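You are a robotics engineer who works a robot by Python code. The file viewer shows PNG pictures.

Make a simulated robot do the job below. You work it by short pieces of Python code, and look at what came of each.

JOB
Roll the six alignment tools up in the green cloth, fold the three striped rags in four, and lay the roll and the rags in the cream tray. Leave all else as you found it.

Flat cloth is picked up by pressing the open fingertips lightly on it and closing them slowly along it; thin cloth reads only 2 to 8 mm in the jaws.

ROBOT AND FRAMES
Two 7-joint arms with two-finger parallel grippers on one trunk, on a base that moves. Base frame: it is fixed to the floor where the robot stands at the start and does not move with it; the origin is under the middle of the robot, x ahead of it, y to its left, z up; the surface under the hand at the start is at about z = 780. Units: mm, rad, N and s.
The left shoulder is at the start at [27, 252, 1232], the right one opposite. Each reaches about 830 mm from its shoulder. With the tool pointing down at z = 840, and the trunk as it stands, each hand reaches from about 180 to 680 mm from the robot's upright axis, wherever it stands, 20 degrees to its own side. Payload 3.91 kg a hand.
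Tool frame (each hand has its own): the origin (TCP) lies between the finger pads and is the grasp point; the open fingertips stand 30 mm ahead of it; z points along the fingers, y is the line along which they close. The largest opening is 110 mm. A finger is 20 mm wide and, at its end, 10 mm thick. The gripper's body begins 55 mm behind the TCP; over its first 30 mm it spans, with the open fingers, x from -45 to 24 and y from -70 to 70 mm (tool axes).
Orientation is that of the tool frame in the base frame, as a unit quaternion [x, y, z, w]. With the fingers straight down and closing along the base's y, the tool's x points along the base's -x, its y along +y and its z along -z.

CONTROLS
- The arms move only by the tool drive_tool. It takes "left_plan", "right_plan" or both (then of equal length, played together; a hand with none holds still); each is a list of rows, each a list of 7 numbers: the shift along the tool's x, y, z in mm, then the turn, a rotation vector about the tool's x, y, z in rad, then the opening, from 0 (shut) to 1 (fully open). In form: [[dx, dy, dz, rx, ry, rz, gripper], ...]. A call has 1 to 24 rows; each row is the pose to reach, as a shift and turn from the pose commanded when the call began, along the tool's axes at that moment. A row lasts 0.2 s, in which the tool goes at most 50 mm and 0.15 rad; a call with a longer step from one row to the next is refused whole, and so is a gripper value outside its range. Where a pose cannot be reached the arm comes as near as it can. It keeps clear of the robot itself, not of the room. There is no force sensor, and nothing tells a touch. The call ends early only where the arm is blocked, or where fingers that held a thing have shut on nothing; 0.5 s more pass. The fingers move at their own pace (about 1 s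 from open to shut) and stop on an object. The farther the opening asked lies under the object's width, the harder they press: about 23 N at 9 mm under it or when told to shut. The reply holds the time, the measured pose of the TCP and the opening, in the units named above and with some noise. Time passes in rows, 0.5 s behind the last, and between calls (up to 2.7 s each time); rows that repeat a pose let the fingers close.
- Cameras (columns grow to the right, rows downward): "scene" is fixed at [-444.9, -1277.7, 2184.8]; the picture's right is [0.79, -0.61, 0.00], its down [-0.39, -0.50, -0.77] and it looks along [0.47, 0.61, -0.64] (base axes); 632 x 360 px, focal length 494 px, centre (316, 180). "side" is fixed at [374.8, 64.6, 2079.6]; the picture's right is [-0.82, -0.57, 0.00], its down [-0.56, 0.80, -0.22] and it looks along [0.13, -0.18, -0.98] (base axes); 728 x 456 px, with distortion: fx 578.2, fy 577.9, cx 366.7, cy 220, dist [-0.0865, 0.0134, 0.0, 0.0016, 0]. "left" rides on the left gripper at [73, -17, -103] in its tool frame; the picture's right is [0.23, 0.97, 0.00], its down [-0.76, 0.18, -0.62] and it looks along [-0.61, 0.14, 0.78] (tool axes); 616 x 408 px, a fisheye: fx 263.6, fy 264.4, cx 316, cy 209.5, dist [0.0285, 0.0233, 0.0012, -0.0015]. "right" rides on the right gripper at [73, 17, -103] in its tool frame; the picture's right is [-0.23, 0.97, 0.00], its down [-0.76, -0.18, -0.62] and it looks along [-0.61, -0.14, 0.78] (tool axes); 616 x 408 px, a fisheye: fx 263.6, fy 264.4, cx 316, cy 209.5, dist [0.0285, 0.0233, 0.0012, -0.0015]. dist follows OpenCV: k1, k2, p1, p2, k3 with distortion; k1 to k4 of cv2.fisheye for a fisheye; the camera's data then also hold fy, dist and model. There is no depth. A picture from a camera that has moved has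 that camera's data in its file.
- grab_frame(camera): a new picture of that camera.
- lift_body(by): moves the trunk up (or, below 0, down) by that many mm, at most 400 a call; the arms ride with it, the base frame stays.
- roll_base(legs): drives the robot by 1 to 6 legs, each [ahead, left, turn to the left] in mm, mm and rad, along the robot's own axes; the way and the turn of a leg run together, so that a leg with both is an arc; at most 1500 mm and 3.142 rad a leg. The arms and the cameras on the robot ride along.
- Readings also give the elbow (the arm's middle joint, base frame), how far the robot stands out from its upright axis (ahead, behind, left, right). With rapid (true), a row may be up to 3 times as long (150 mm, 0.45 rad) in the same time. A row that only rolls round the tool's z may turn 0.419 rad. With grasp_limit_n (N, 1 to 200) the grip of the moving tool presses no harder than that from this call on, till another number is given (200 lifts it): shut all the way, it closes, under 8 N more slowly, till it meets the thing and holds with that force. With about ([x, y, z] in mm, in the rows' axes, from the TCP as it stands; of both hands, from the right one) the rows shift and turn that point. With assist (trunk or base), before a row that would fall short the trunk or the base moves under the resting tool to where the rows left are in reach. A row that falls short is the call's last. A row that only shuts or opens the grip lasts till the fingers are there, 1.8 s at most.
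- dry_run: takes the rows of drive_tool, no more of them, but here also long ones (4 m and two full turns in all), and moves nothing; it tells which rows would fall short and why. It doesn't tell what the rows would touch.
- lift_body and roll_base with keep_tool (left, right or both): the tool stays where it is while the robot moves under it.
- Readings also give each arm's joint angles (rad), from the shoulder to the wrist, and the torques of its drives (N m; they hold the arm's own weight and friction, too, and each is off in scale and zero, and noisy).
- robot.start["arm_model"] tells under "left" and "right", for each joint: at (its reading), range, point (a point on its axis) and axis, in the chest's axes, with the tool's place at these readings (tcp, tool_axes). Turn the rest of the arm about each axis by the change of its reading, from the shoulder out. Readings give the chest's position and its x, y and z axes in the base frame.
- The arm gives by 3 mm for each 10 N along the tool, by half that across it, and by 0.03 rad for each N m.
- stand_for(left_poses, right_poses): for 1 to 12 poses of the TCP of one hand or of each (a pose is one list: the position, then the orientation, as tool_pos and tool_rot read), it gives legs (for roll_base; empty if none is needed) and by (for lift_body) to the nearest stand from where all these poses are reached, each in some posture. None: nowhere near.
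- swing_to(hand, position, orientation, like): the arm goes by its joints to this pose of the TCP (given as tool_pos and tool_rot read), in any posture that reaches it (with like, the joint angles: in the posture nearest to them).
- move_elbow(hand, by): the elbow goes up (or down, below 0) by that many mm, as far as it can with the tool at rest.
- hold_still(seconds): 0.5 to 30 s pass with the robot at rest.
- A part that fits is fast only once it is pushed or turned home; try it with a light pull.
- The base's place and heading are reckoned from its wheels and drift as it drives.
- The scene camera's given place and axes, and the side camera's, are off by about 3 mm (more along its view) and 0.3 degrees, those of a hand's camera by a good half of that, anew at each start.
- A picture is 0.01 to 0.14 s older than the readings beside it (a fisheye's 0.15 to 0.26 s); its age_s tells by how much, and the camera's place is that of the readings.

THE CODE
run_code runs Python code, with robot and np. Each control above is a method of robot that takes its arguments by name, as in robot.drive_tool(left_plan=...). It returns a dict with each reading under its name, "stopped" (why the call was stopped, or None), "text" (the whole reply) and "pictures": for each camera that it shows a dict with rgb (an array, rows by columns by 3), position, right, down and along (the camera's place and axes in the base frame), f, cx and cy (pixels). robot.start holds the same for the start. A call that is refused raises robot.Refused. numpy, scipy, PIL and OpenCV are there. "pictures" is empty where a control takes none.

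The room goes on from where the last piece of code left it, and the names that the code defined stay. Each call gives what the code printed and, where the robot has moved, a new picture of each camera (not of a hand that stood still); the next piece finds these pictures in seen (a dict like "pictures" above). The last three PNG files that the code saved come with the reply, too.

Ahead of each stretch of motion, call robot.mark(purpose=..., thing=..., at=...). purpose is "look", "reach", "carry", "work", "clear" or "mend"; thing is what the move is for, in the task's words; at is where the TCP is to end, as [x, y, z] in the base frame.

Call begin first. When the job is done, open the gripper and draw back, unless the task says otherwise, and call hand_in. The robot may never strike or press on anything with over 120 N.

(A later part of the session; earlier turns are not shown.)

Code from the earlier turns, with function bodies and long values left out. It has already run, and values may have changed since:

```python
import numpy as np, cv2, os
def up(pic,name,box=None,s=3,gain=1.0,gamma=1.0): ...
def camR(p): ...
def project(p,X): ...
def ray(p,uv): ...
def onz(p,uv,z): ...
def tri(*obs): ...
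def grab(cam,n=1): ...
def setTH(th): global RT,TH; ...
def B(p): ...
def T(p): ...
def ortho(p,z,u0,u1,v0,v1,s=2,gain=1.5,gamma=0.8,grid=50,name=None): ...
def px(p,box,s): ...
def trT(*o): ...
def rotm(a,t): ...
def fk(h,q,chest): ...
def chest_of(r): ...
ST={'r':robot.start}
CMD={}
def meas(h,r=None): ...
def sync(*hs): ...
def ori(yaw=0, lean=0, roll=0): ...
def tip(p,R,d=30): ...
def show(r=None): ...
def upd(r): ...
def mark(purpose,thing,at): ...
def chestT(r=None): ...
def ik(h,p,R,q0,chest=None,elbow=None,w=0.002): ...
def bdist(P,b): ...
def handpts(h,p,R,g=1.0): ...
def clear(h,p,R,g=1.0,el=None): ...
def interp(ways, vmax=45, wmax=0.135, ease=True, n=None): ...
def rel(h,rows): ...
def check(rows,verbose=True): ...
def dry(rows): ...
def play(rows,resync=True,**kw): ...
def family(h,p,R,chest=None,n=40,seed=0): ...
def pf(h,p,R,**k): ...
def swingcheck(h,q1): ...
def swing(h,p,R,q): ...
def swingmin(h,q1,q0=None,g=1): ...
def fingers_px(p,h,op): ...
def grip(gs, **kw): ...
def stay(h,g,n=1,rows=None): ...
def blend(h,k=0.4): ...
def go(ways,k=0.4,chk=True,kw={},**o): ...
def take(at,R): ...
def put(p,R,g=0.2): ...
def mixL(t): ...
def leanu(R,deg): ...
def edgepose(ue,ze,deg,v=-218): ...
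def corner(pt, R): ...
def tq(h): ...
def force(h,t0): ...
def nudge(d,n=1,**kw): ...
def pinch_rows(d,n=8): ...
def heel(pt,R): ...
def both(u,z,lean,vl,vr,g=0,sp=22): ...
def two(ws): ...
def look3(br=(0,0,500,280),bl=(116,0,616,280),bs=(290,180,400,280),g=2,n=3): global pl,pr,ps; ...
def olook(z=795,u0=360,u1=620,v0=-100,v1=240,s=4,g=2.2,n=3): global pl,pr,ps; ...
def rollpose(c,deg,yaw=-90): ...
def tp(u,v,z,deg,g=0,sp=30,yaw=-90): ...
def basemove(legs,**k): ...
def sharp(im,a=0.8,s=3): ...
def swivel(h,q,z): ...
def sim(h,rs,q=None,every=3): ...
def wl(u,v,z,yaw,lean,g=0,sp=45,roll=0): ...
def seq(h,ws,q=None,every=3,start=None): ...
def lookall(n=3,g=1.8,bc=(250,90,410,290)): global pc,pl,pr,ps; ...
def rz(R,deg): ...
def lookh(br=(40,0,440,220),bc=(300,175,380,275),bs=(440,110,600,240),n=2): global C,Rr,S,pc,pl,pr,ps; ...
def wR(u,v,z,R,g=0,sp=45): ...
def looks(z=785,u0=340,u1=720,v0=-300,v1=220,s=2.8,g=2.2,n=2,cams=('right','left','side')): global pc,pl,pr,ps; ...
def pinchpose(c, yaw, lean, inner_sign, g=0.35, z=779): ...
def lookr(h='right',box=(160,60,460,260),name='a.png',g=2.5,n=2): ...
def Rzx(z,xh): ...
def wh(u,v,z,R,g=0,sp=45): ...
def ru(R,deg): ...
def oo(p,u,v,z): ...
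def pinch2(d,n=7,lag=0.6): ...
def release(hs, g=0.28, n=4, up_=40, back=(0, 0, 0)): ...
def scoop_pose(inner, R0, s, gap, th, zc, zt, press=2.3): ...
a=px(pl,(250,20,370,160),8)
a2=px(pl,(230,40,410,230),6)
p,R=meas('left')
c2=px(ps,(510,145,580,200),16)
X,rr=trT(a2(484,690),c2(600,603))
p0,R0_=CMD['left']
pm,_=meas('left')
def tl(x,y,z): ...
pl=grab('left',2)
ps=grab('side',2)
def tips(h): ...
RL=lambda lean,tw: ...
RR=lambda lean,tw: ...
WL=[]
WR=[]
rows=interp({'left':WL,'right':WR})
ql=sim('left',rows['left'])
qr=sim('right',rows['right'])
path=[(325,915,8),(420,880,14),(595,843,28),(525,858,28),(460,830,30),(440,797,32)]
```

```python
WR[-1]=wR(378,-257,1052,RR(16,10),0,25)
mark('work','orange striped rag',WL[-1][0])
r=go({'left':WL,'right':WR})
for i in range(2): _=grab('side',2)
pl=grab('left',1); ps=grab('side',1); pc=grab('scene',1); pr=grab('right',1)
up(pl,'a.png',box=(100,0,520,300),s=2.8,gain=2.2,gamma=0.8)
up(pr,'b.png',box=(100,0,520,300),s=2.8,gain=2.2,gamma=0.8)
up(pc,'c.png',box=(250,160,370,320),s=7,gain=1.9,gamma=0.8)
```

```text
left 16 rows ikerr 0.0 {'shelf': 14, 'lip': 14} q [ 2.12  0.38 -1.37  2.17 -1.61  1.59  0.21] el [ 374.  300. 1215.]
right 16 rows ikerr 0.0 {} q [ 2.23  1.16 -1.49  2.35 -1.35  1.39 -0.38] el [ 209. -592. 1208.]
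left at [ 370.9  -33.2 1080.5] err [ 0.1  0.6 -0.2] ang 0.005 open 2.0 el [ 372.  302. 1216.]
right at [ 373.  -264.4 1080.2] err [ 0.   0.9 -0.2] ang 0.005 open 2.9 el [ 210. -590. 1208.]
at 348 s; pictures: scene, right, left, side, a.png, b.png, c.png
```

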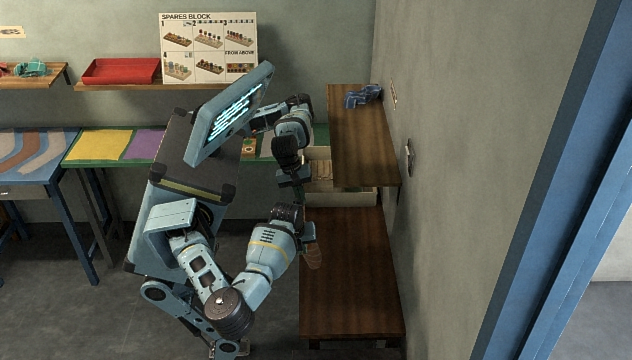

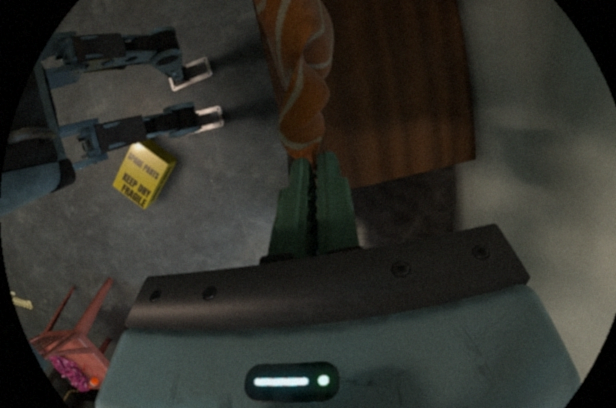

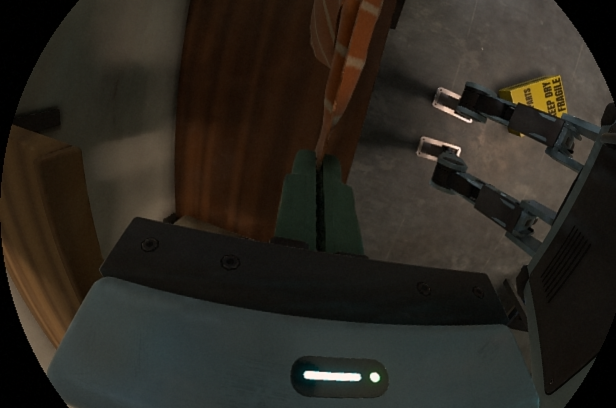

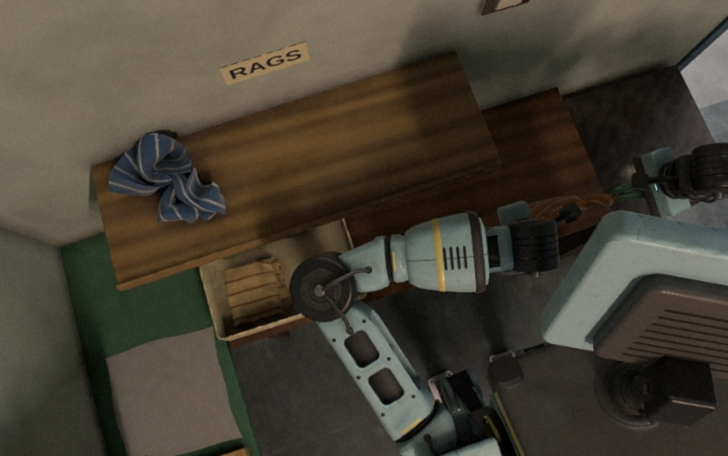

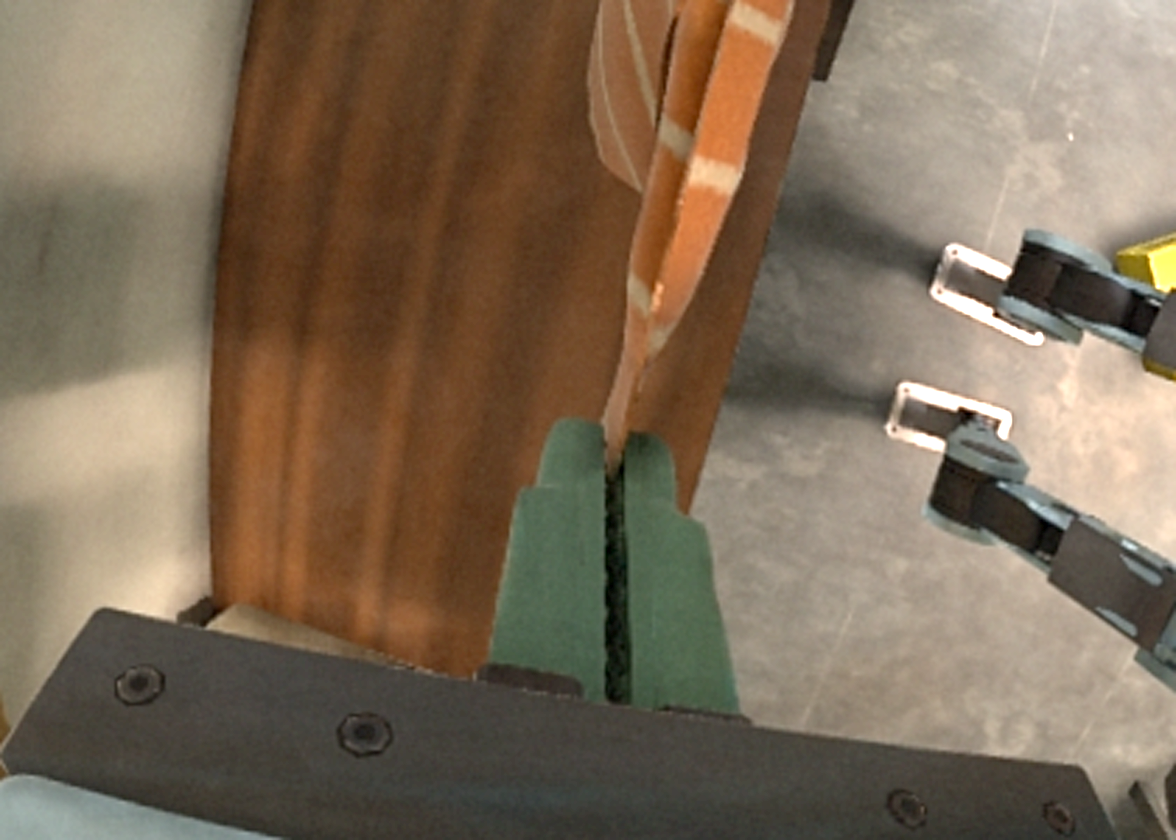

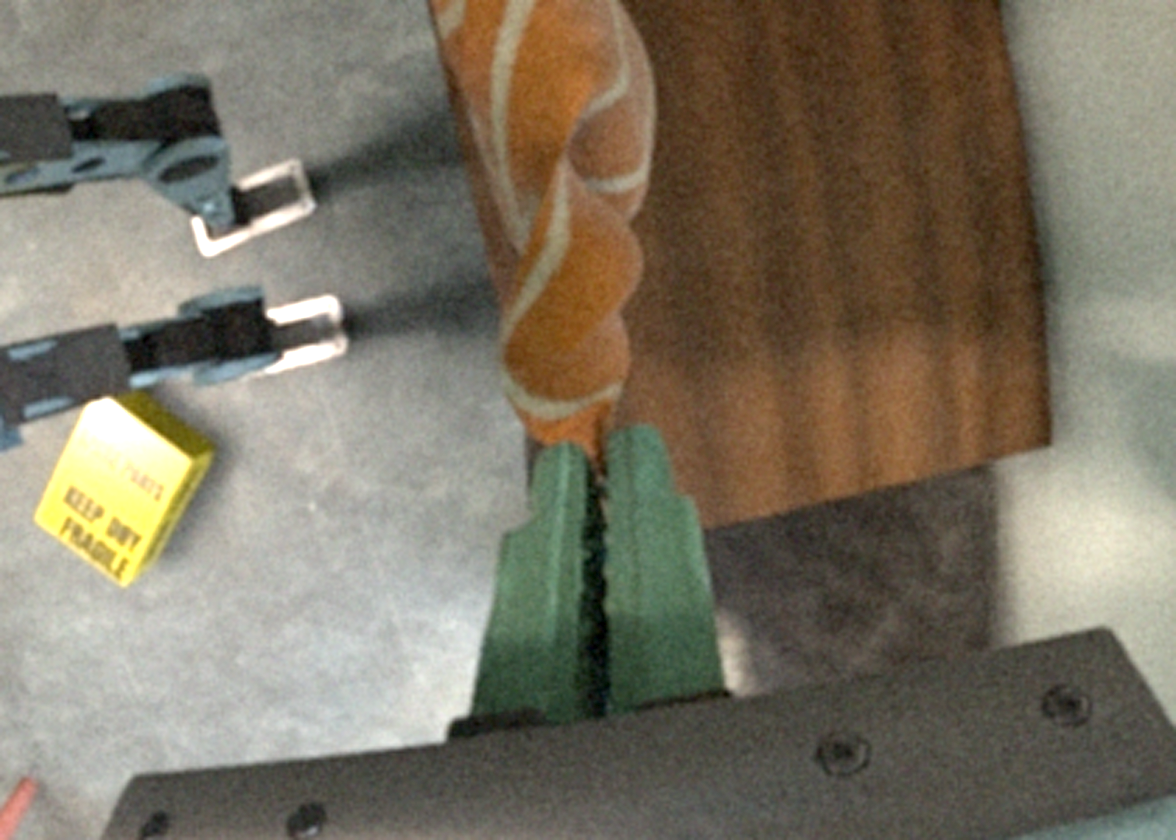

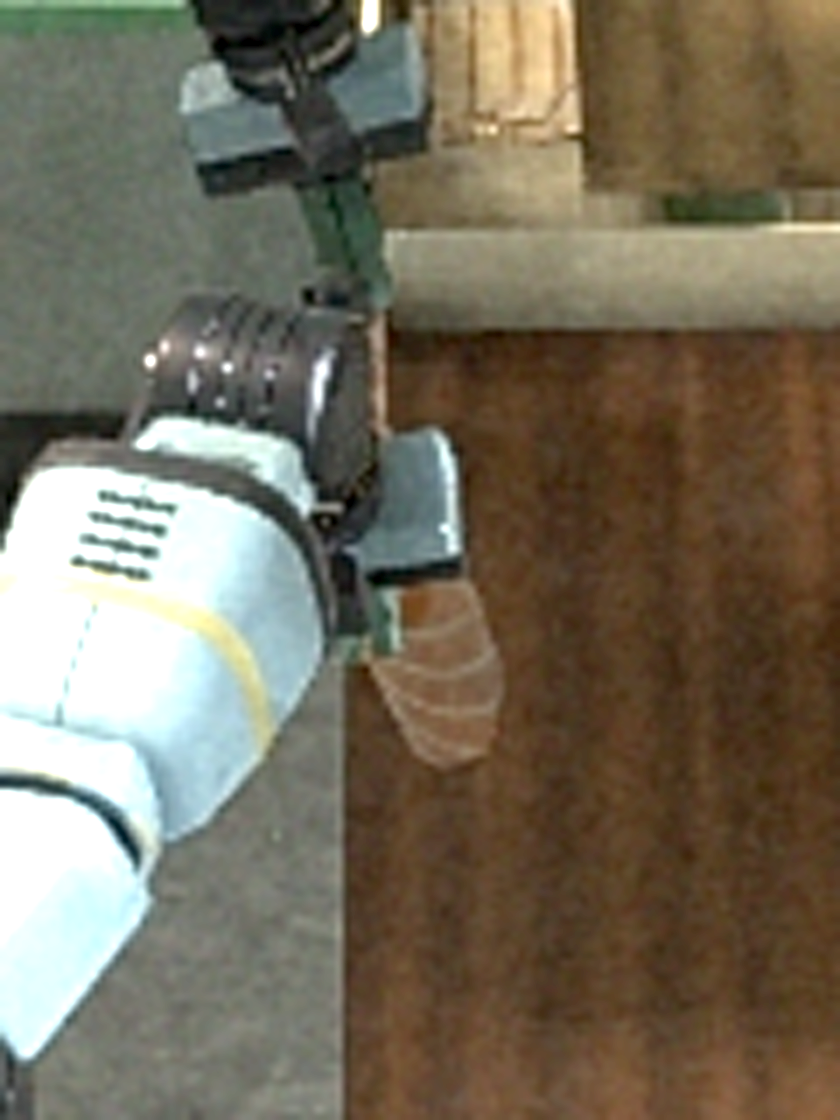

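```python
show()
p,R=CMD['right']
q=np.array(ST['r']['right_joint angles'])
for a_ in (45,90,135,160,180,190):
    q,e=ik('right',p,rz(R,a_),q); print(a_,q.round(2),round(e,1))
print(robot.start['arm_model']['right']['range'])
up(ps,'a.png',box=(490,160,660,260),s=7,gain=2.6,gamma=0.8)
```

```text
left tcp [ 370.9  -33.2 1080.5] z [ 0.24 -0.18 -0.95] x [-0.05 -0.98  0.17] open 2.0 elbow [ 372.  302. 1216.] q [ 2.11  0.38 -1.38  2.17 -1.61  1.58  0.21]
right tcp [ 373.  -264.4 1080.2] z [ 0.16  0.27 -0.95] x [-0.05  0.96  0.27] open 2.9 elbow [ 210. -590. 1208.] q [ 2.21  1.16 -1.48  2.35 -1.35  1.4  -0.38]
t 346.2 stopped None chest [  37.  -45. 1177.]
45 [ 2.24  1.16 -1.52  2.35 -1.35  1.38  0.4 ] 0.0
90 [ 2.27  1.16 -1.55  2.35 -1.34  1.37  1.18] 0.0
135 [ 2.3   1.16 -1.59  2.35 -1.34  1.36  1.97] 0.0
160 [ 2.32  1.16 -1.61  2.35 -1.33  1.35  2.4 ] 0.0
180 [ 2.34  1.16 -1.62  2.35 -1.33  1.34  2.75] 0.0
190 [ 2.34  1.16 -1.63  2.35 -1.33  1.34  2.92] 0.0
[[-1.15192, 2.96706], [-0.40143, 2.56563], [-2.56563, 2.56563], [0.03491, 2.51327], [-2.86234, 2.86234], [-2.00713, 2.00713], [-3.00197, 3.00197]]
at 348 s; pictures: a.png
```

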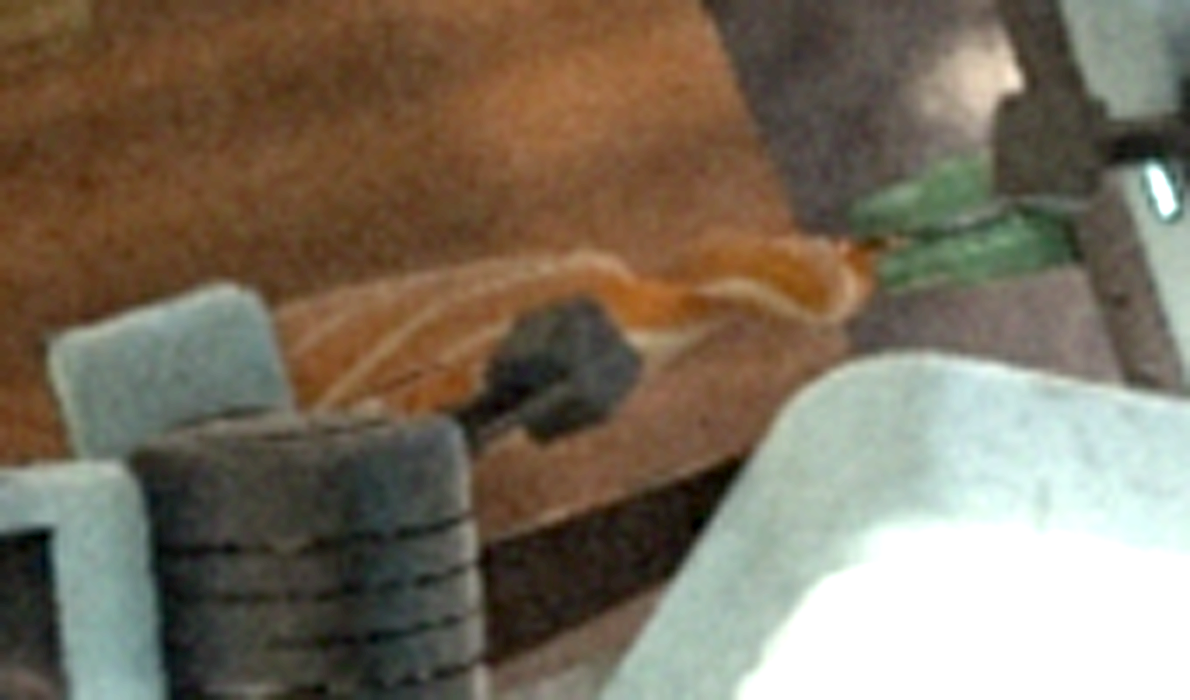

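```python
mark('mend','orange striped rag',CMD['right'][0])
p,R=CMD['right']
rows=[(p,rz(R,a_),0) for a_ in (12,33,55,77,99,121,143,163,178,184)]
robot_r=None
for part in (rows[:5],rows[5:]):
    pass
plan=[[0,0,0,0,0,float(np.radians(a_)),0] for a_ in (12,33,55,77,99,121,143,163,174,179)]
r=upd(robot.drive_tool(right_plan=plan)); CMD['right']=(p,rz(R,179)); print(r['stopped']); show()
for i in range(2): _=grab('side',2)
pl=grab('left',1); ps=grab('side',1); pc=grab('scene',1); pr=grab('right',1)
up(pl,'a.png',box=(100,0,520,300),s=2.8,gain=2.2,gamma=0.8)
up(pr,'b.png',box=(100,0,520,300),s=2.8,gain=2.2,gamma=0.8)
up(ps,'c.png',box=(490,160,660,260),s=7,gain=2.6,gamma=0.8)
```

```text
None
left tcp [ 371.   -33.6 1080.6] z [ 0.24 -0.18 -0.95] x [-0.05 -0.98  0.17] open 2.0 elbow [ 372.  302. 1218.] q [ 2.12  0.38 -1.38  2.17 -1.6   1.57  0.21]
right tcp [ 373.1 -264.5 1080.4] z [ 0.17  0.28 -0.95] x [ 0.06 -0.96 -0.27] open 2.8 elbow [ 204. -592. 1225.] q [ 2.37  1.16 -1.65  2.35 -1.33  1.33  2.74]
t 350.5 stopped None chest [  37.  -46. 1175.]
at 352 s; pictures: scene, right, side, a.png, b.png, c.png
```

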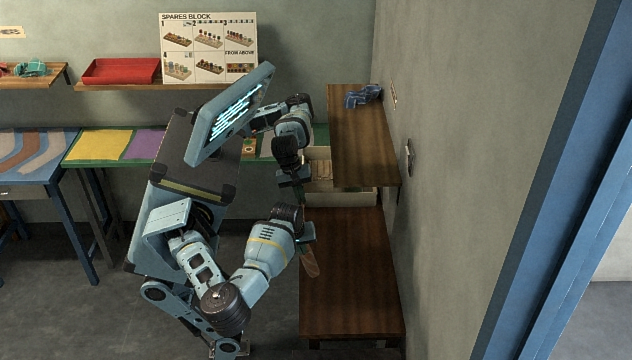

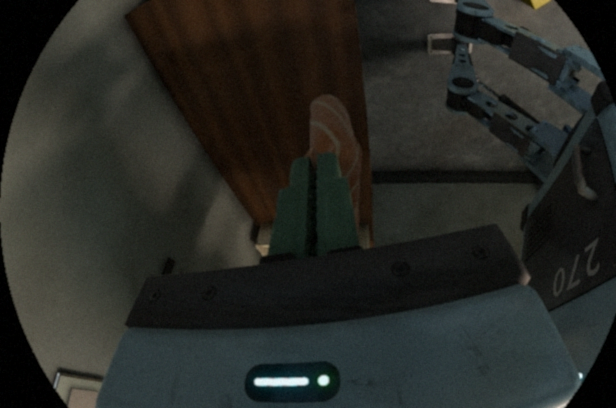

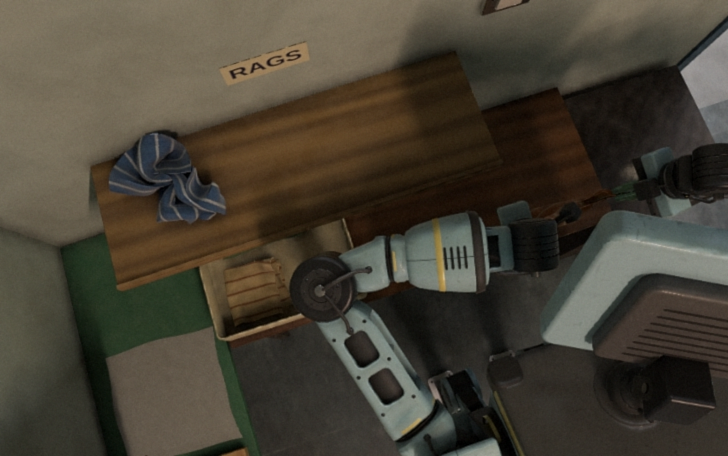

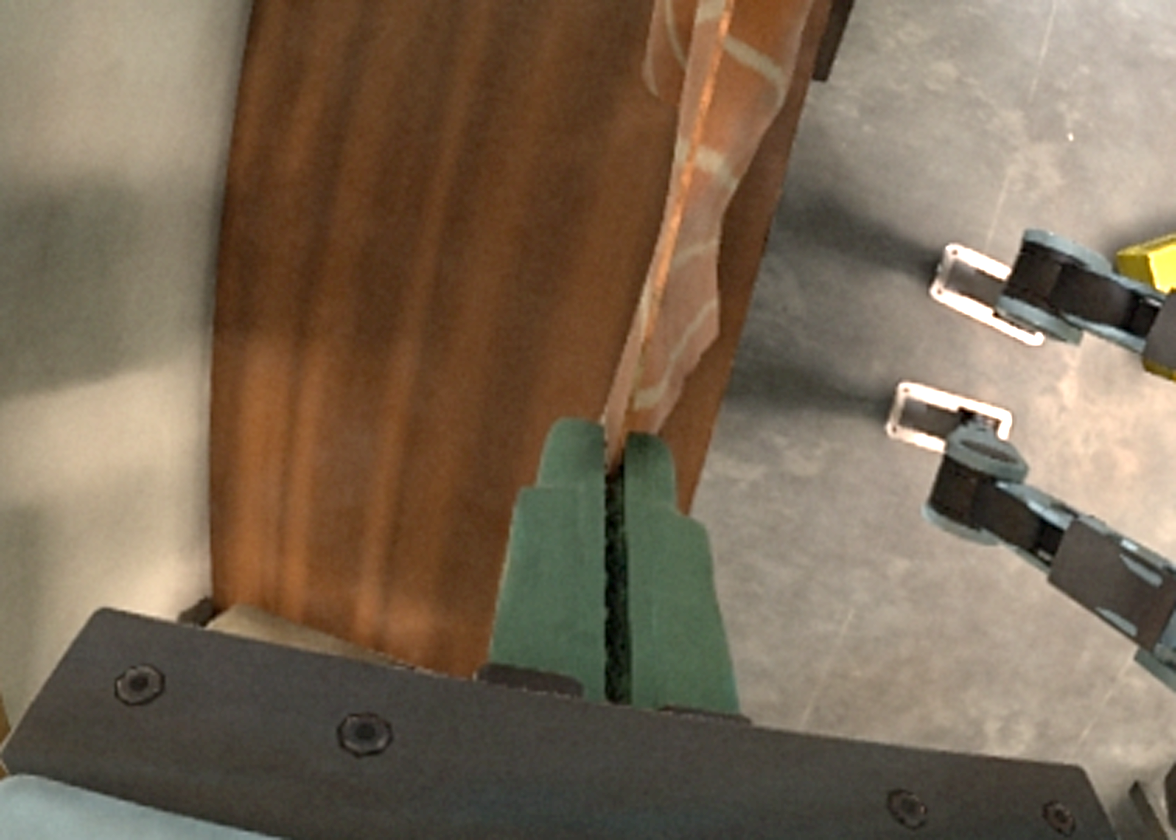

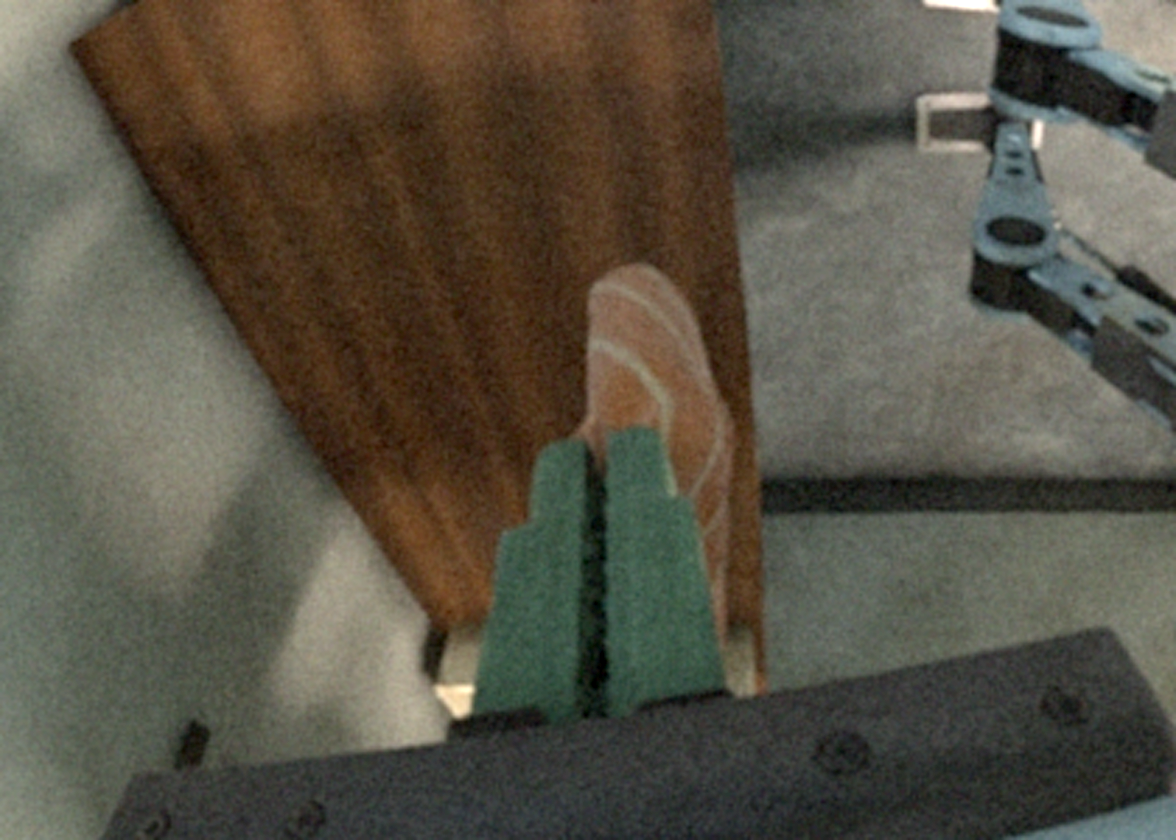

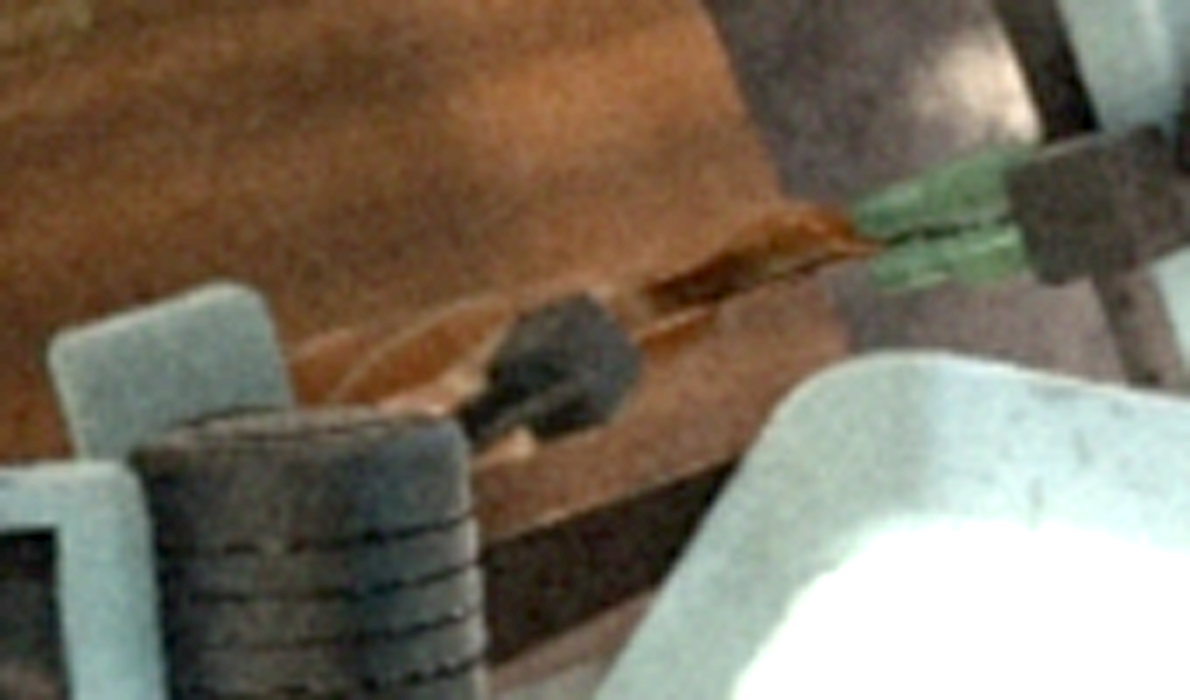

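```python
WL=[];WR=[]
for f,Rl_,Rr_ in [(0.35,ru(ori(-58,12),-4),ru(ori(-98,-4),18)),(0.7,ru(ori(-27,11),-9),ru(ori(-110,-4),20)),(1,ru(ori(0,10),-12),ru(ori(-122,-3),22))]:
    ph=np.pi/2*f; L=218+4*f; mid=np.array([378,-148,1052])*(1-f)+np.array([510,-290,1052])*f
    e=np.array([np.sin(ph),-np.cos(ph),0])
    WL.append(wR(*(mid-L/2*e),Rl_,0,28)); WR.append(wR(*(mid+L/2*e),Rr_,0,28))
rows=interp({'left':WL,'right':WR})
print([round(np.linalg.norm((a[0]+30*a[1][:,2])-(b[0]+30*b[1][:,2]))) for a,b in zip(rows['left'],rows['right'])])
ql=sim('left',rows['left']); qr=sim('right',rows['right'])
path=[(-240,1010,-15,-122,20),(-150,930,-20,-118,15),(-50,860,-25,-110,15),(35,838,-20,-100,18),(-40,858,0,-108,25),(-115,830,12,-115,30),(-175,797,18,-118,35)]
q,_=seq('left',[wR(399,v,z,ru(ori(0,10),t),0,35) for v,z,t,y,tr in path],q=ql,start=rows['left'][-1])
qr2=swivel('right',qr,1050); print(qr2.round(2))
q,_=seq('right',[wR(621,v,z,leanu(ru(ori(y,0),tr),10),0,35) for v,z,t,y,tr in path],q=qr,start=rows['right'][-1])
```

```text
[219, 220, 220, 220, 220, 219, 218, 218, 219, 221, 222, 222, 222, 222]
   0 [ 370.  -38. 1081.] [ 2.12  0.37 -1.38  2.15 -1.58  1.57  0.26] [ 374.  298. 1216.] 0.0
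   3 [ 364.  -75. 1081.] [ 2.09  0.28 -1.36  2.05 -1.53  1.53  0.61] [ 382.  270. 1209.] 0.0
   6 [ 364. -127. 1081.] [ 2.11  0.14 -1.38  1.93 -1.57  1.5   1.01] [ 387.  221. 1213.] 0.0
   9 [ 367. -196. 1081.] [ 2.13 -0.07 -1.42  1.72 -1.63  1.5   1.39] [ 382.  151. 1221.] 0.0
   12 [ 389. -271. 1081.] [ 2.15 -0.31 -1.43  1.35 -1.64  1.5   1.63] [ 359.   75. 1222.] 0.0
   13 [ 394. -284. 1081.] [ 2.15 -0.36 -1.43  1.26 -1.64  1.5   1.65] [ 352.   61. 1222.] 0.0
  min {}
   0 [ 384. -270. 1080.] [ 2.35  1.16 -1.65  2.3  -1.3   1.34  2.69] [ 205. -591. 1223.] 0.0
   3 [ 451. -296. 1080.] [ 2.29  1.09 -1.67  1.96 -1.16  1.38  2.52] [ 228. -579. 1219.] 0.0
   6 [ 515. -306. 1080.] [ 2.25  0.97 -1.67  1.67 -1.11  1.4   2.48] [ 261. -555. 1220.] 0.0
   9 [ 572. -310. 1079.] [ 2.22  0.84 -1.68  1.41 -1.09  1.41  2.49] [ 293. -525. 1222.] 0.0
   12 [ 614. -304. 1079.] [ 2.2   0.7  -1.69  1.17 -1.06  1.44  2.55] [ 322. -491. 1222.] 0.0
   13 [ 620. -302. 1079.] [ 2.2   0.68 -1.69  1.13 -1.05  1.44  2.57] [ 326. -485. 1223.] 0.0
  min {'wall': 11}
   0 [ 394. -271. 1070.] [ 2.13 -0.3  -1.44  1.35 -1.65  1.48  1.69] [ 361.   77. 1215.] 0.0
   3 [ 394. -192. 1003.] [ 1.99 -0.02 -1.53  1.74 -1.79  1.35  1.81] [ 389.  170. 1171.] 0.0
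   6 [ 394. -114.  937.] [ 1.86  0.26 -1.63  1.99 -1.97  1.21  1.82] [ 383.  263. 1125.] 0.0
   9 [394. -26. 883.] [ 1.75  0.56 -1.71  2.14 -2.1   1.04  1.72] [ 345.  358. 1096.] 0.0
   12 [394.  30. 871.] [ 1.8   0.64 -1.77  2.18 -2.06  1.15  1.66] [ 336.  381. 1111.] 0.0
   15 [394. -76. 880.] [ 1.89  0.09 -1.79  1.82 -1.88  1.51  1.77] [ 388.  206. 1128.] 0.0
   18 [ 394. -169.  834.] [ 1.7  -0.3  -1.77  1.28 -1.96  1.69  1.61] [ 351.   79. 1075.] 0.0
   19 [ 394. -184.  825.] [ 1.62 -0.36 -1.72  1.17 -2.05  1.74  1.55] [ 336.   61. 1057.] 0.0
  min {'shelf': 33, 'lip': 32, 'tips': 12}
[ 1.66  0.45 -0.51  1.13 -1.91  1.99  2.62]
   0 [ 619. -289. 1069.] [ 2.19  0.7  -1.7   1.22 -1.1   1.37  2.61] [ 323. -489. 1221.] 0.0
   3 [ 616. -213. 1005.] [ 2.15  0.6  -1.79  1.39 -1.31  1.14  2.82] [ 343. -462. 1209.] 0.0
   6 [ 616. -136.  941.] [ 2.06  0.4  -1.84  1.32 -1.41  1.05  2.9 ] [ 372. -401. 1184.] 0.0
   9 [616. -53. 887.] [ 1.95  0.17 -1.86  1.13 -1.45  0.98  2.83] [ 387. -326. 1149.] 0.0
   12 [616.  18. 869.] [ 1.87 -0.01 -1.82  0.92 -1.44  0.94  2.64] [ 385. -266. 1124.] 0.0
   15 [616. -88. 876.] [ 1.86  0.35 -1.76  1.21 -1.37  0.85  2.67] [ 374. -385. 1122.] 0.0
   18 [ 617. -178.  830.] [ 1.7   0.54 -1.66  1.18 -1.22  0.82  2.42] [ 343. -443. 1082.] 0.0
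   19 [ 617. -192.  821.] [ 1.67  0.56 -1.63  1.16 -1.19  0.82  2.35] [ 337. -449. 1074.] 0.0
  min {'shelf': 10, 'wall': 15, 'brk': 23, 'lip': 33, 'tips': 10}
at 352 s; pictures: none, as the robot has not moved
```

```python
WL=[];WR=[]
for f,Rl_,Rr_ in [(0.35,ru(ori(-58,12),-4),leanu(ru(ori(-100,0),18),9)),(0.7,ru(ori(-27,11),-9),leanu(ru(ori(-115,0),20),9)),(1,ru(ori(0,10),-12),leanu(ru(ori(-130,0),22),9))]:
    ph=np.pi/2*f; L=218+4*f; mid=np.array([378,-148,1052])*(1-f)+np.array([508,-285,1052])*f
    e=np.array([np.sin(ph),-np.cos(ph),0])
    WL.append(wR(*(mid-L/2*e),Rl_,0,26)); WR.append(wR(*(mid+L/2*e),Rr_,0,26))
mark('work','orange striped rag',WL[-1][0])
r=go({'left':WL,'right':WR})
for i in range(2): _=grab('side',2)
pl=grab('left',1); ps=grab('side',1); pc=grab('scene',1); pr=grab('right',1)
up(pl,'a.png',box=(100,0,520,300),s=2.8,gain=2.2,gamma=0.8)
up(pr,'b.png',box=(100,0,520,300),s=2.8,gain=2.2,gamma=0.8)
up(pc,'c.png',box=(270,200,420,350),s=7,gain=1.9,gamma=0.8)
```

```text
left 14 rows ikerr 0.0 {'shelf': 55, 'lip': 54} q [ 2.15 -0.34 -1.43  1.29 -1.63  1.5   1.67] el [ 355.   66. 1222.]
right 14 rows ikerr 0.0 {'wall': 24} q [ 2.21  0.75 -1.69  1.31 -1.17  1.32  2.77] el [ 312. -504. 1224.]
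left at [ 384.4 -253.6 1080.4] err [-7.4 25.2 -0.5] ang 0.124 open 2.0 el [ 366.   92. 1220.]
right at [ 608.5 -298.1 1080.2] err [-6.1 -1.8  0.7] ang 0.036 open 3.0 el [ 307. -510. 1222.]
at 357 s; pictures: scene, right, left, side, a.png, b.png, c.png
```

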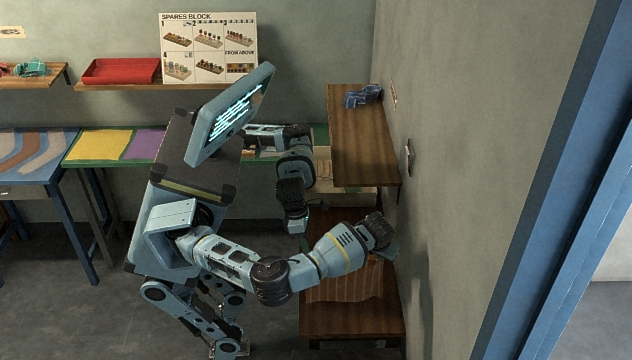

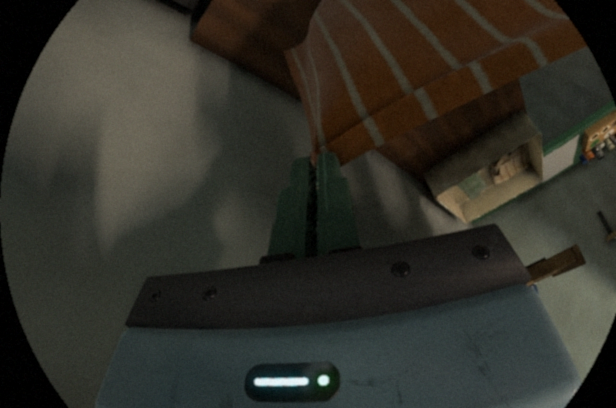

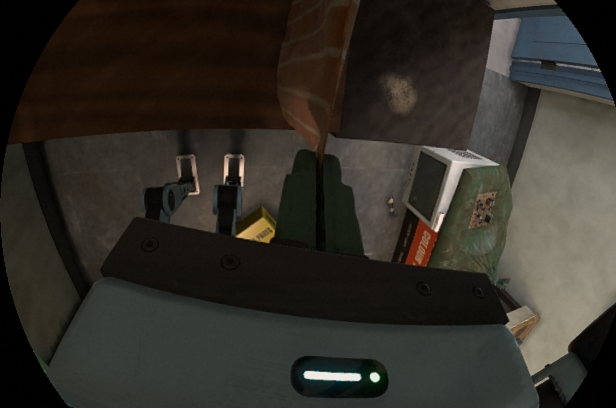

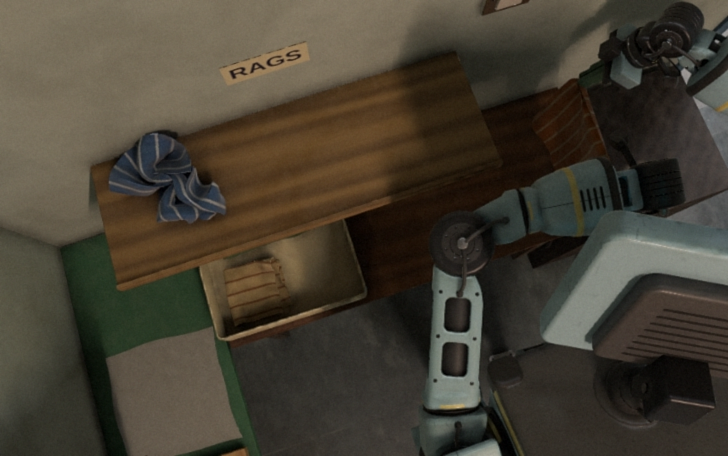

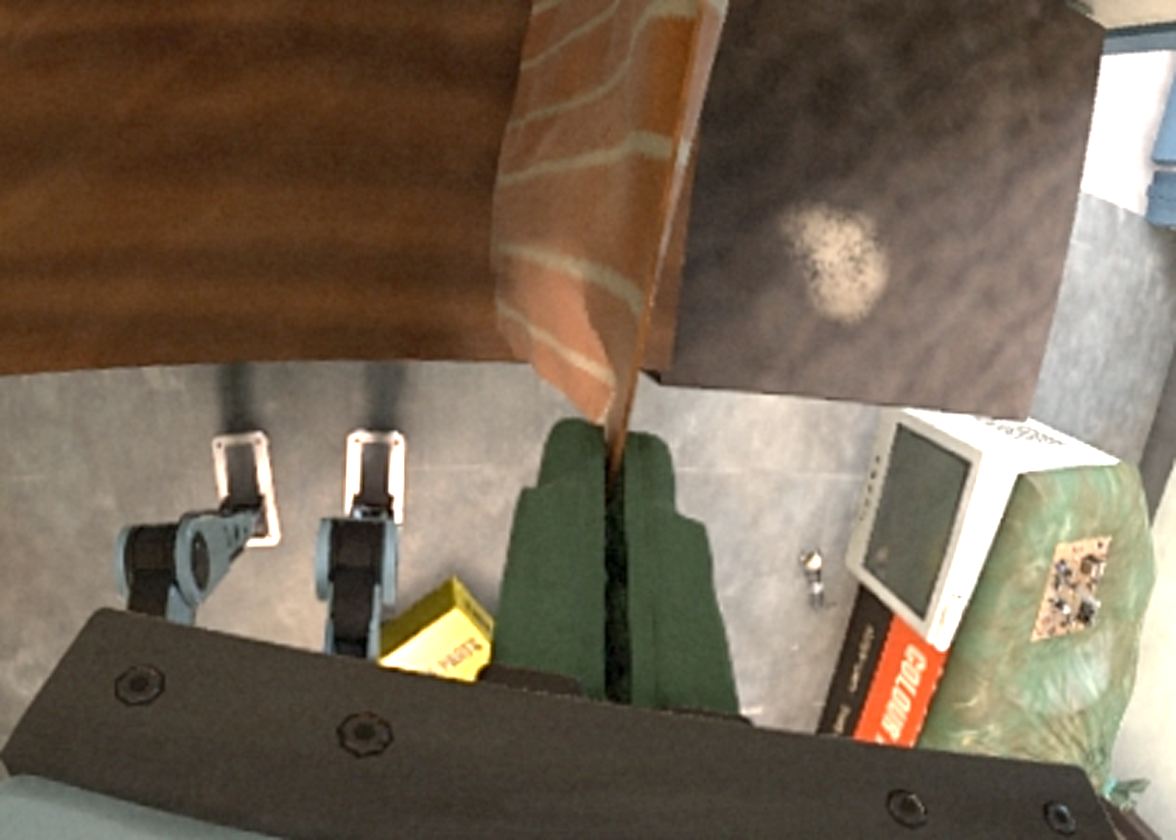

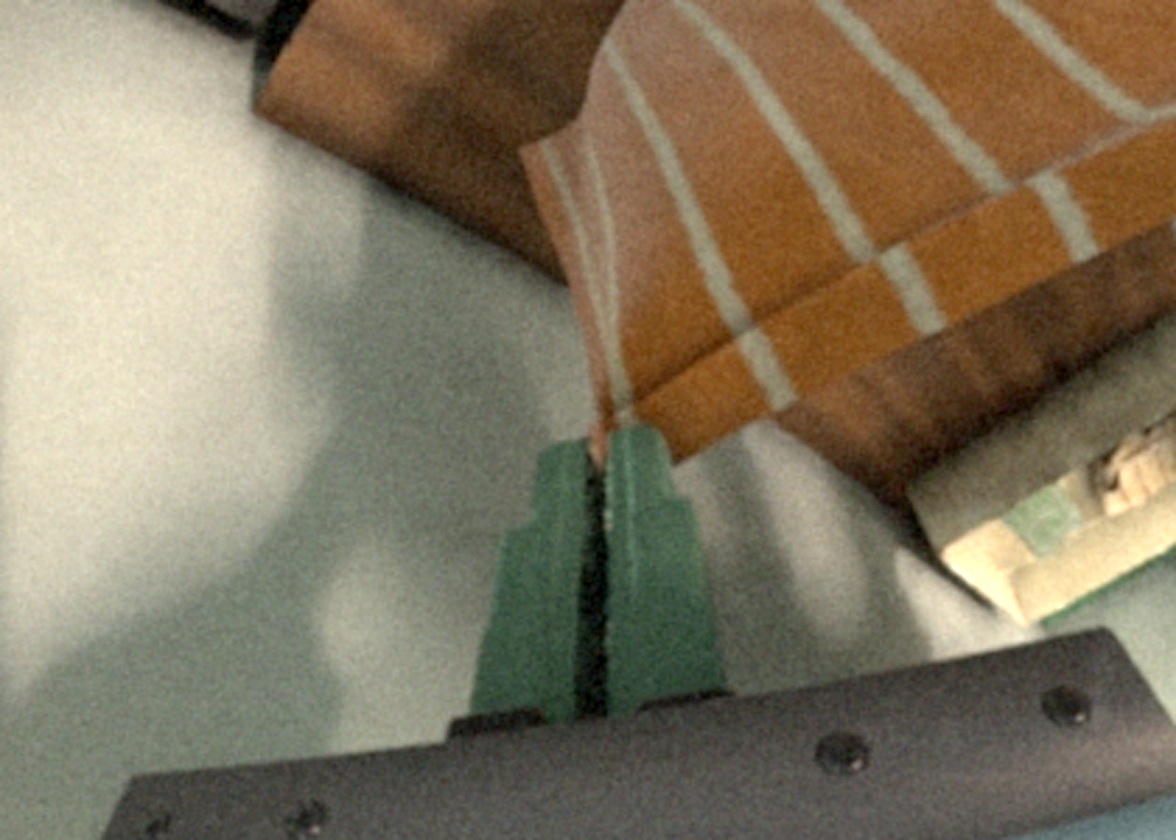

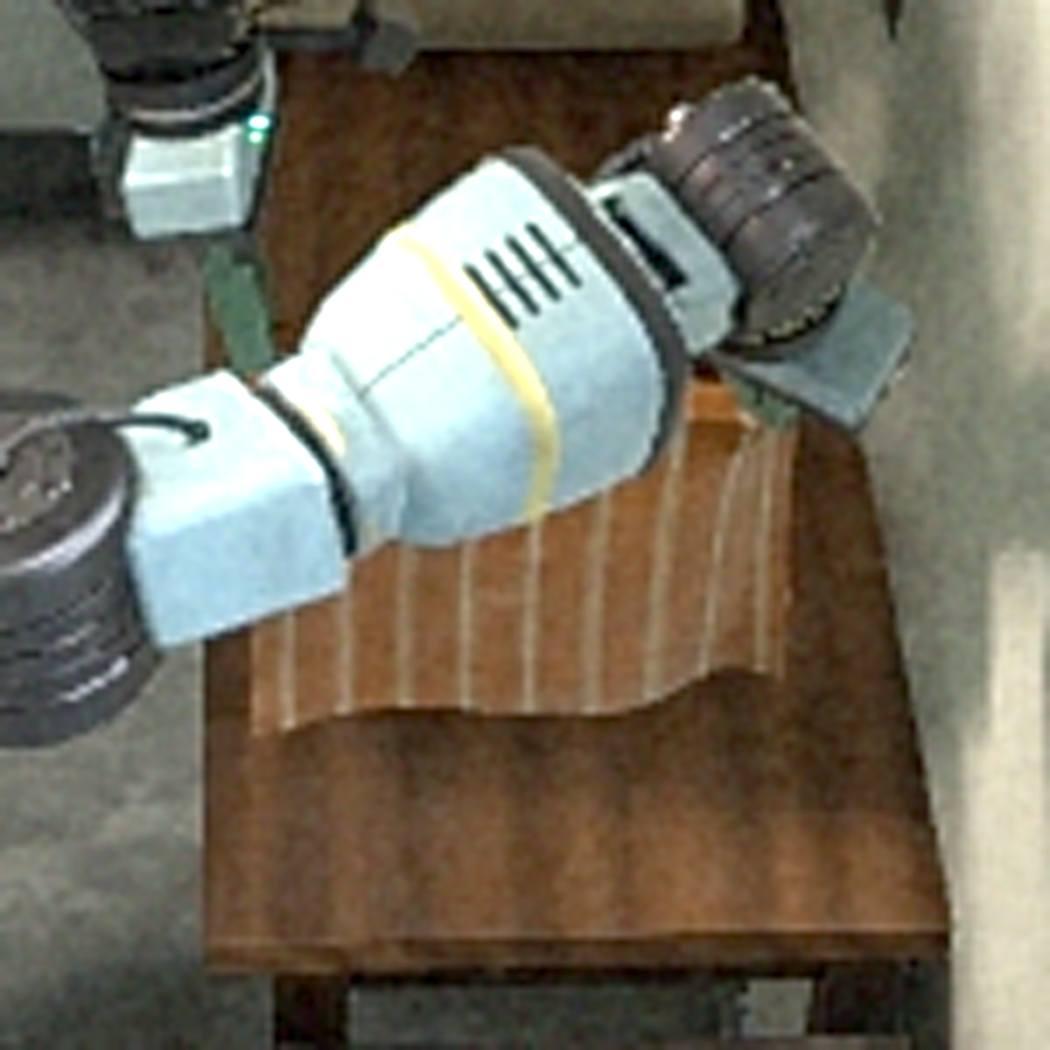

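```python
print(r['text'][:400]); print(r['text'][-500:])
sync('left','right'); show()
print(tips('left'),tips('right'),np.linalg.norm(tips('left')-tips('right')))
pl=grab('left',2); ps=grab('side',3); pc=grab('scene',3); pr=grab('right',2)
b=px(pc,(270,200,420,350),7); a=px(pl,(100,0,520,300),2.8); c=px(pr,(100,0,520,300),2.8)
print('A',trT(a(603,424),b(252,735)))
print('C',trT(c(521,148),b(780,678)))
up(ps,'a.png',box=(510,55,650,185),s=8,gain=2.6,gamma=0.8)
```

```text
time_s: 354.6
left_tool_pos: [156.9, -433.0, 1080.4]
left_tool_rot: [0.922, -0.36, 0.062, 0.128]
left_opening: 2.0
left_joint angles: [2.142, -0.258, -1.422, 1.44, -1.649, 1.511, 1.611]
left_joint torques: [14.47, 0.77, 8.03, 0.82, 0.42, -0.46, 0.12]
left_elbow: [347.9, -144.9, 1220.0]
left hand out of reach, approached as far as the arm can: row 13 (row 13: the arm would meet the robot's body; sh
.752]
right_joint torques: [18.54, -1.96, 8.19, -3.17, -0.69, -1.08, 0.01]
right_elbow: [-58.0, -592.1, 1222.1]
left joints allow a turn about the tool's z of: [1.047, -1.396]
right joints allow a turn about the tool's z of: [0.524, -5.76]
trunk travel left (down, up): [-428.0, 87.0]
robot x, y, heading: [-28.4, -37.1, -0.644]
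stands out: [660.0, 280.0, 320.0, 530.0]
chest position: [2.9, -58.6, 1175.1]
chest axes: [[0.7325, -0.5492, -0.4023], [0.5998, 0.8002, -0.0002], [0.322, -0.2412, 0.9155]]
left tcp [ 384.4 -253.6 1080.4] z [ 0.19 -0.21 -0.96] x [ 0.98 -0.08  0.21] open 2.0 elbow [ 366.   92. 1220.] q [ 2.14 -0.26 -1.42  1.44 -1.65  1.51  1.61]
right tcp [ 608.5 -298.1 1080.2] z [ 0.15  0.38 -0.92] x [-0.56 -0.73 -0.39] open 3.0 elbow [ 307. -510. 1222.] q [ 2.21  0.77 -1.68  1.35 -1.18  1.33  2.75]
t 354.6 stopped None chest [  37.  -45. 1175.]
[ 389.99684694 -259.96467361 1051.61378681] [ 612.93232026 -286.80671173 1052.74470241] 224.54843407532613
A (array([ 368.8, -311.9,  868.4]), [[4.6, -15.0], [-6.0, -2.0]])
C (array([ 641.8, -254.1,  818.2]), [[-0.1, 0.5], [-0.2, 0.1]])
at 357 s; pictures: a.png
```

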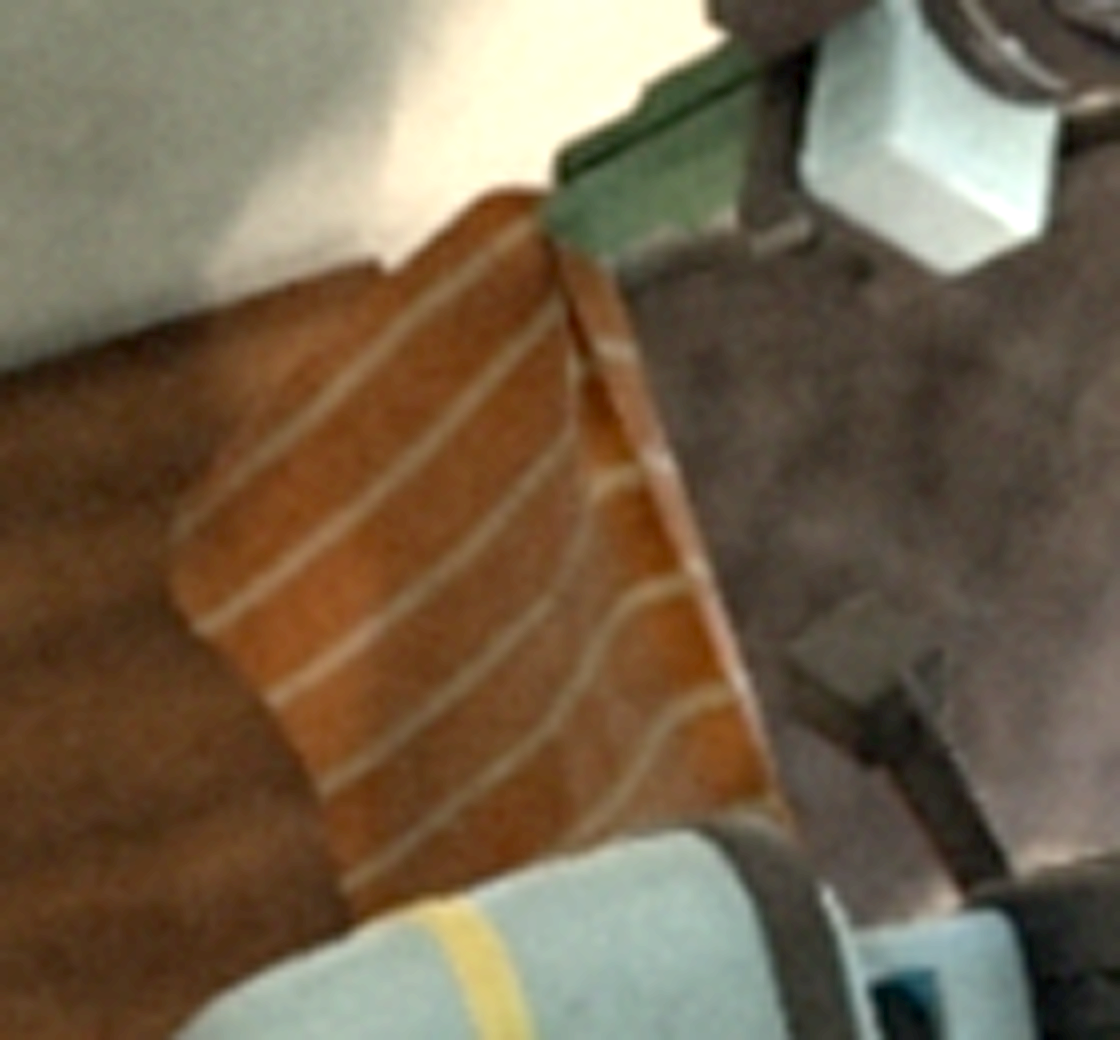

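```python
path=[(-240,1020,-15,-126,22),(-165,958,-20,-120,22),(-75,885,-25,-112,24),(5,834,-28,-102,28)]
WL=[wR(397,v+(8 if i==0 else 0),z,ru(ori(0,10),t),0,26) for i,(v,z,t,y,tr) in enumerate(path)]
WR=[wR(619,v-(8 if i==0 else 0),z,leanu(ru(ori(y,0),tr),12),0,26) for i,(v,z,t,y,tr) in enumerate(path)]
rows=interp({'left':WL,'right':WR})
print([round(np.linalg.norm((a[0]+30*a[1][:,2])-(b[0]+30*b[1][:,2]))) for a,b in zip(rows['left'],rows['right'])])
ql=sim('left',rows['left']); qr=sim('right',rows['right'])
_=dry(rows)
```

```text
[224, 223, 222, 222, 222, 222, 222, 222, 222, 222, 222, 222, 222, 222, 222, 222]
   0 [ 387. -247. 1073.] [ 2.12 -0.23 -1.43  1.47 -1.66  1.49  1.66] [ 370.  101. 1214.] 0.0
   3 [ 392. -202. 1027.] [ 2.02 -0.05 -1.48  1.7  -1.76  1.4   1.8 ] [ 387.  158. 1181.] 0.0
   6 [ 392. -151.  982.] [ 1.92  0.14 -1.54  1.9  -1.87  1.3   1.83] [ 390.  221. 1148.] 0.0
   9 [392. -94. 935.] [ 1.83  0.34 -1.61  2.06 -2.    1.19  1.81] [ 376.  289. 1115.] 0.0
   12 [392. -34. 892.] [ 1.74  0.55 -1.67  2.15 -2.1   1.06  1.73] [ 346.  356. 1091.] 0.0
   15 [392.  19. 860.] [ 1.67  0.73 -1.71  2.19 -2.14  0.93  1.61] [ 310.  406. 1081.] 0.0
  min {'shelf': 33, 'lip': 32, 'tips': 48}
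   0 [ 610. -289. 1072.] [ 2.2   0.77 -1.68  1.37 -1.2   1.29  2.76] [ 309. -507. 1220.] 0.0
   3 [ 613. -231. 1026.] [ 2.13  0.69 -1.71  1.43 -1.29  1.14  2.82] [ 328. -486. 1204.] 0.0
   6 [ 613. -172.  982.] [ 2.07  0.56 -1.74  1.42 -1.36  1.04  2.85] [ 351. -451. 1187.] 0.0
   9 [ 613. -117.  935.] [ 1.99  0.44 -1.76  1.36 -1.42  0.94  2.83] [ 369. -412. 1162.] 0.0
   12 [613. -60. 892.] [ 1.9   0.29 -1.77  1.24 -1.45  0.86  2.75] [ 380. -366. 1133.] 0.0
   15 [613.  -9. 860.] [ 1.81  0.16 -1.75  1.09 -1.45  0.8   2.59] [ 382. -322. 1105.] 0.0
  min {'wall': 29, 'brk': 36, 'tips': 48}
every row is in reach
at 357 s; pictures: scene, side
```

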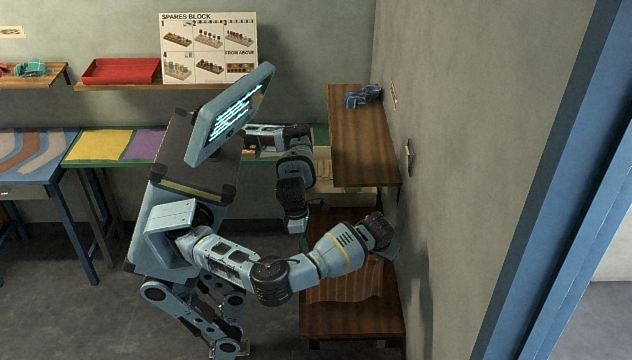

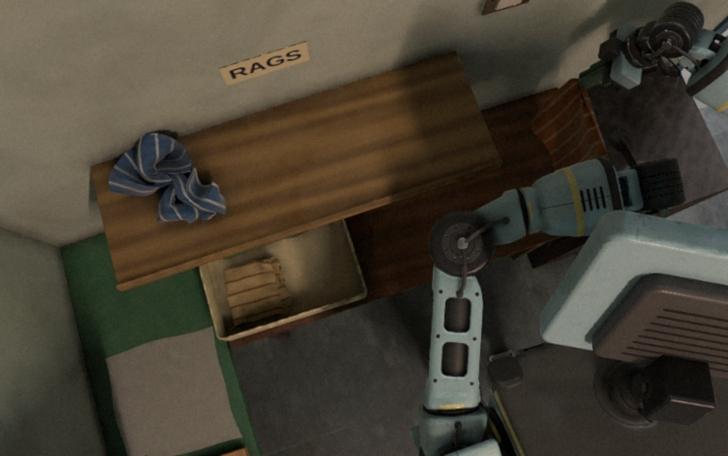

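```python
mark('work','orange striped rag',WL[-1][0])
r=play(rows,resync=False)
looks(783,350,700,-330,70,2.6,cams=('side','right','scene'))
```

```text
left at [389.6  18.6 860.1] err [-2.2 -0.3  0. ] ang 0.004 open 2.0 el [ 311.  406. 1081.]
right at [615.   -9.9 858.2] err [ 1.5 -0.8 -1.7] ang 0.010 open 2.9 el [ 383. -321. 1108.]
at 361 s; pictures: scene, right, left, side, a.png, b.png, c.png
```

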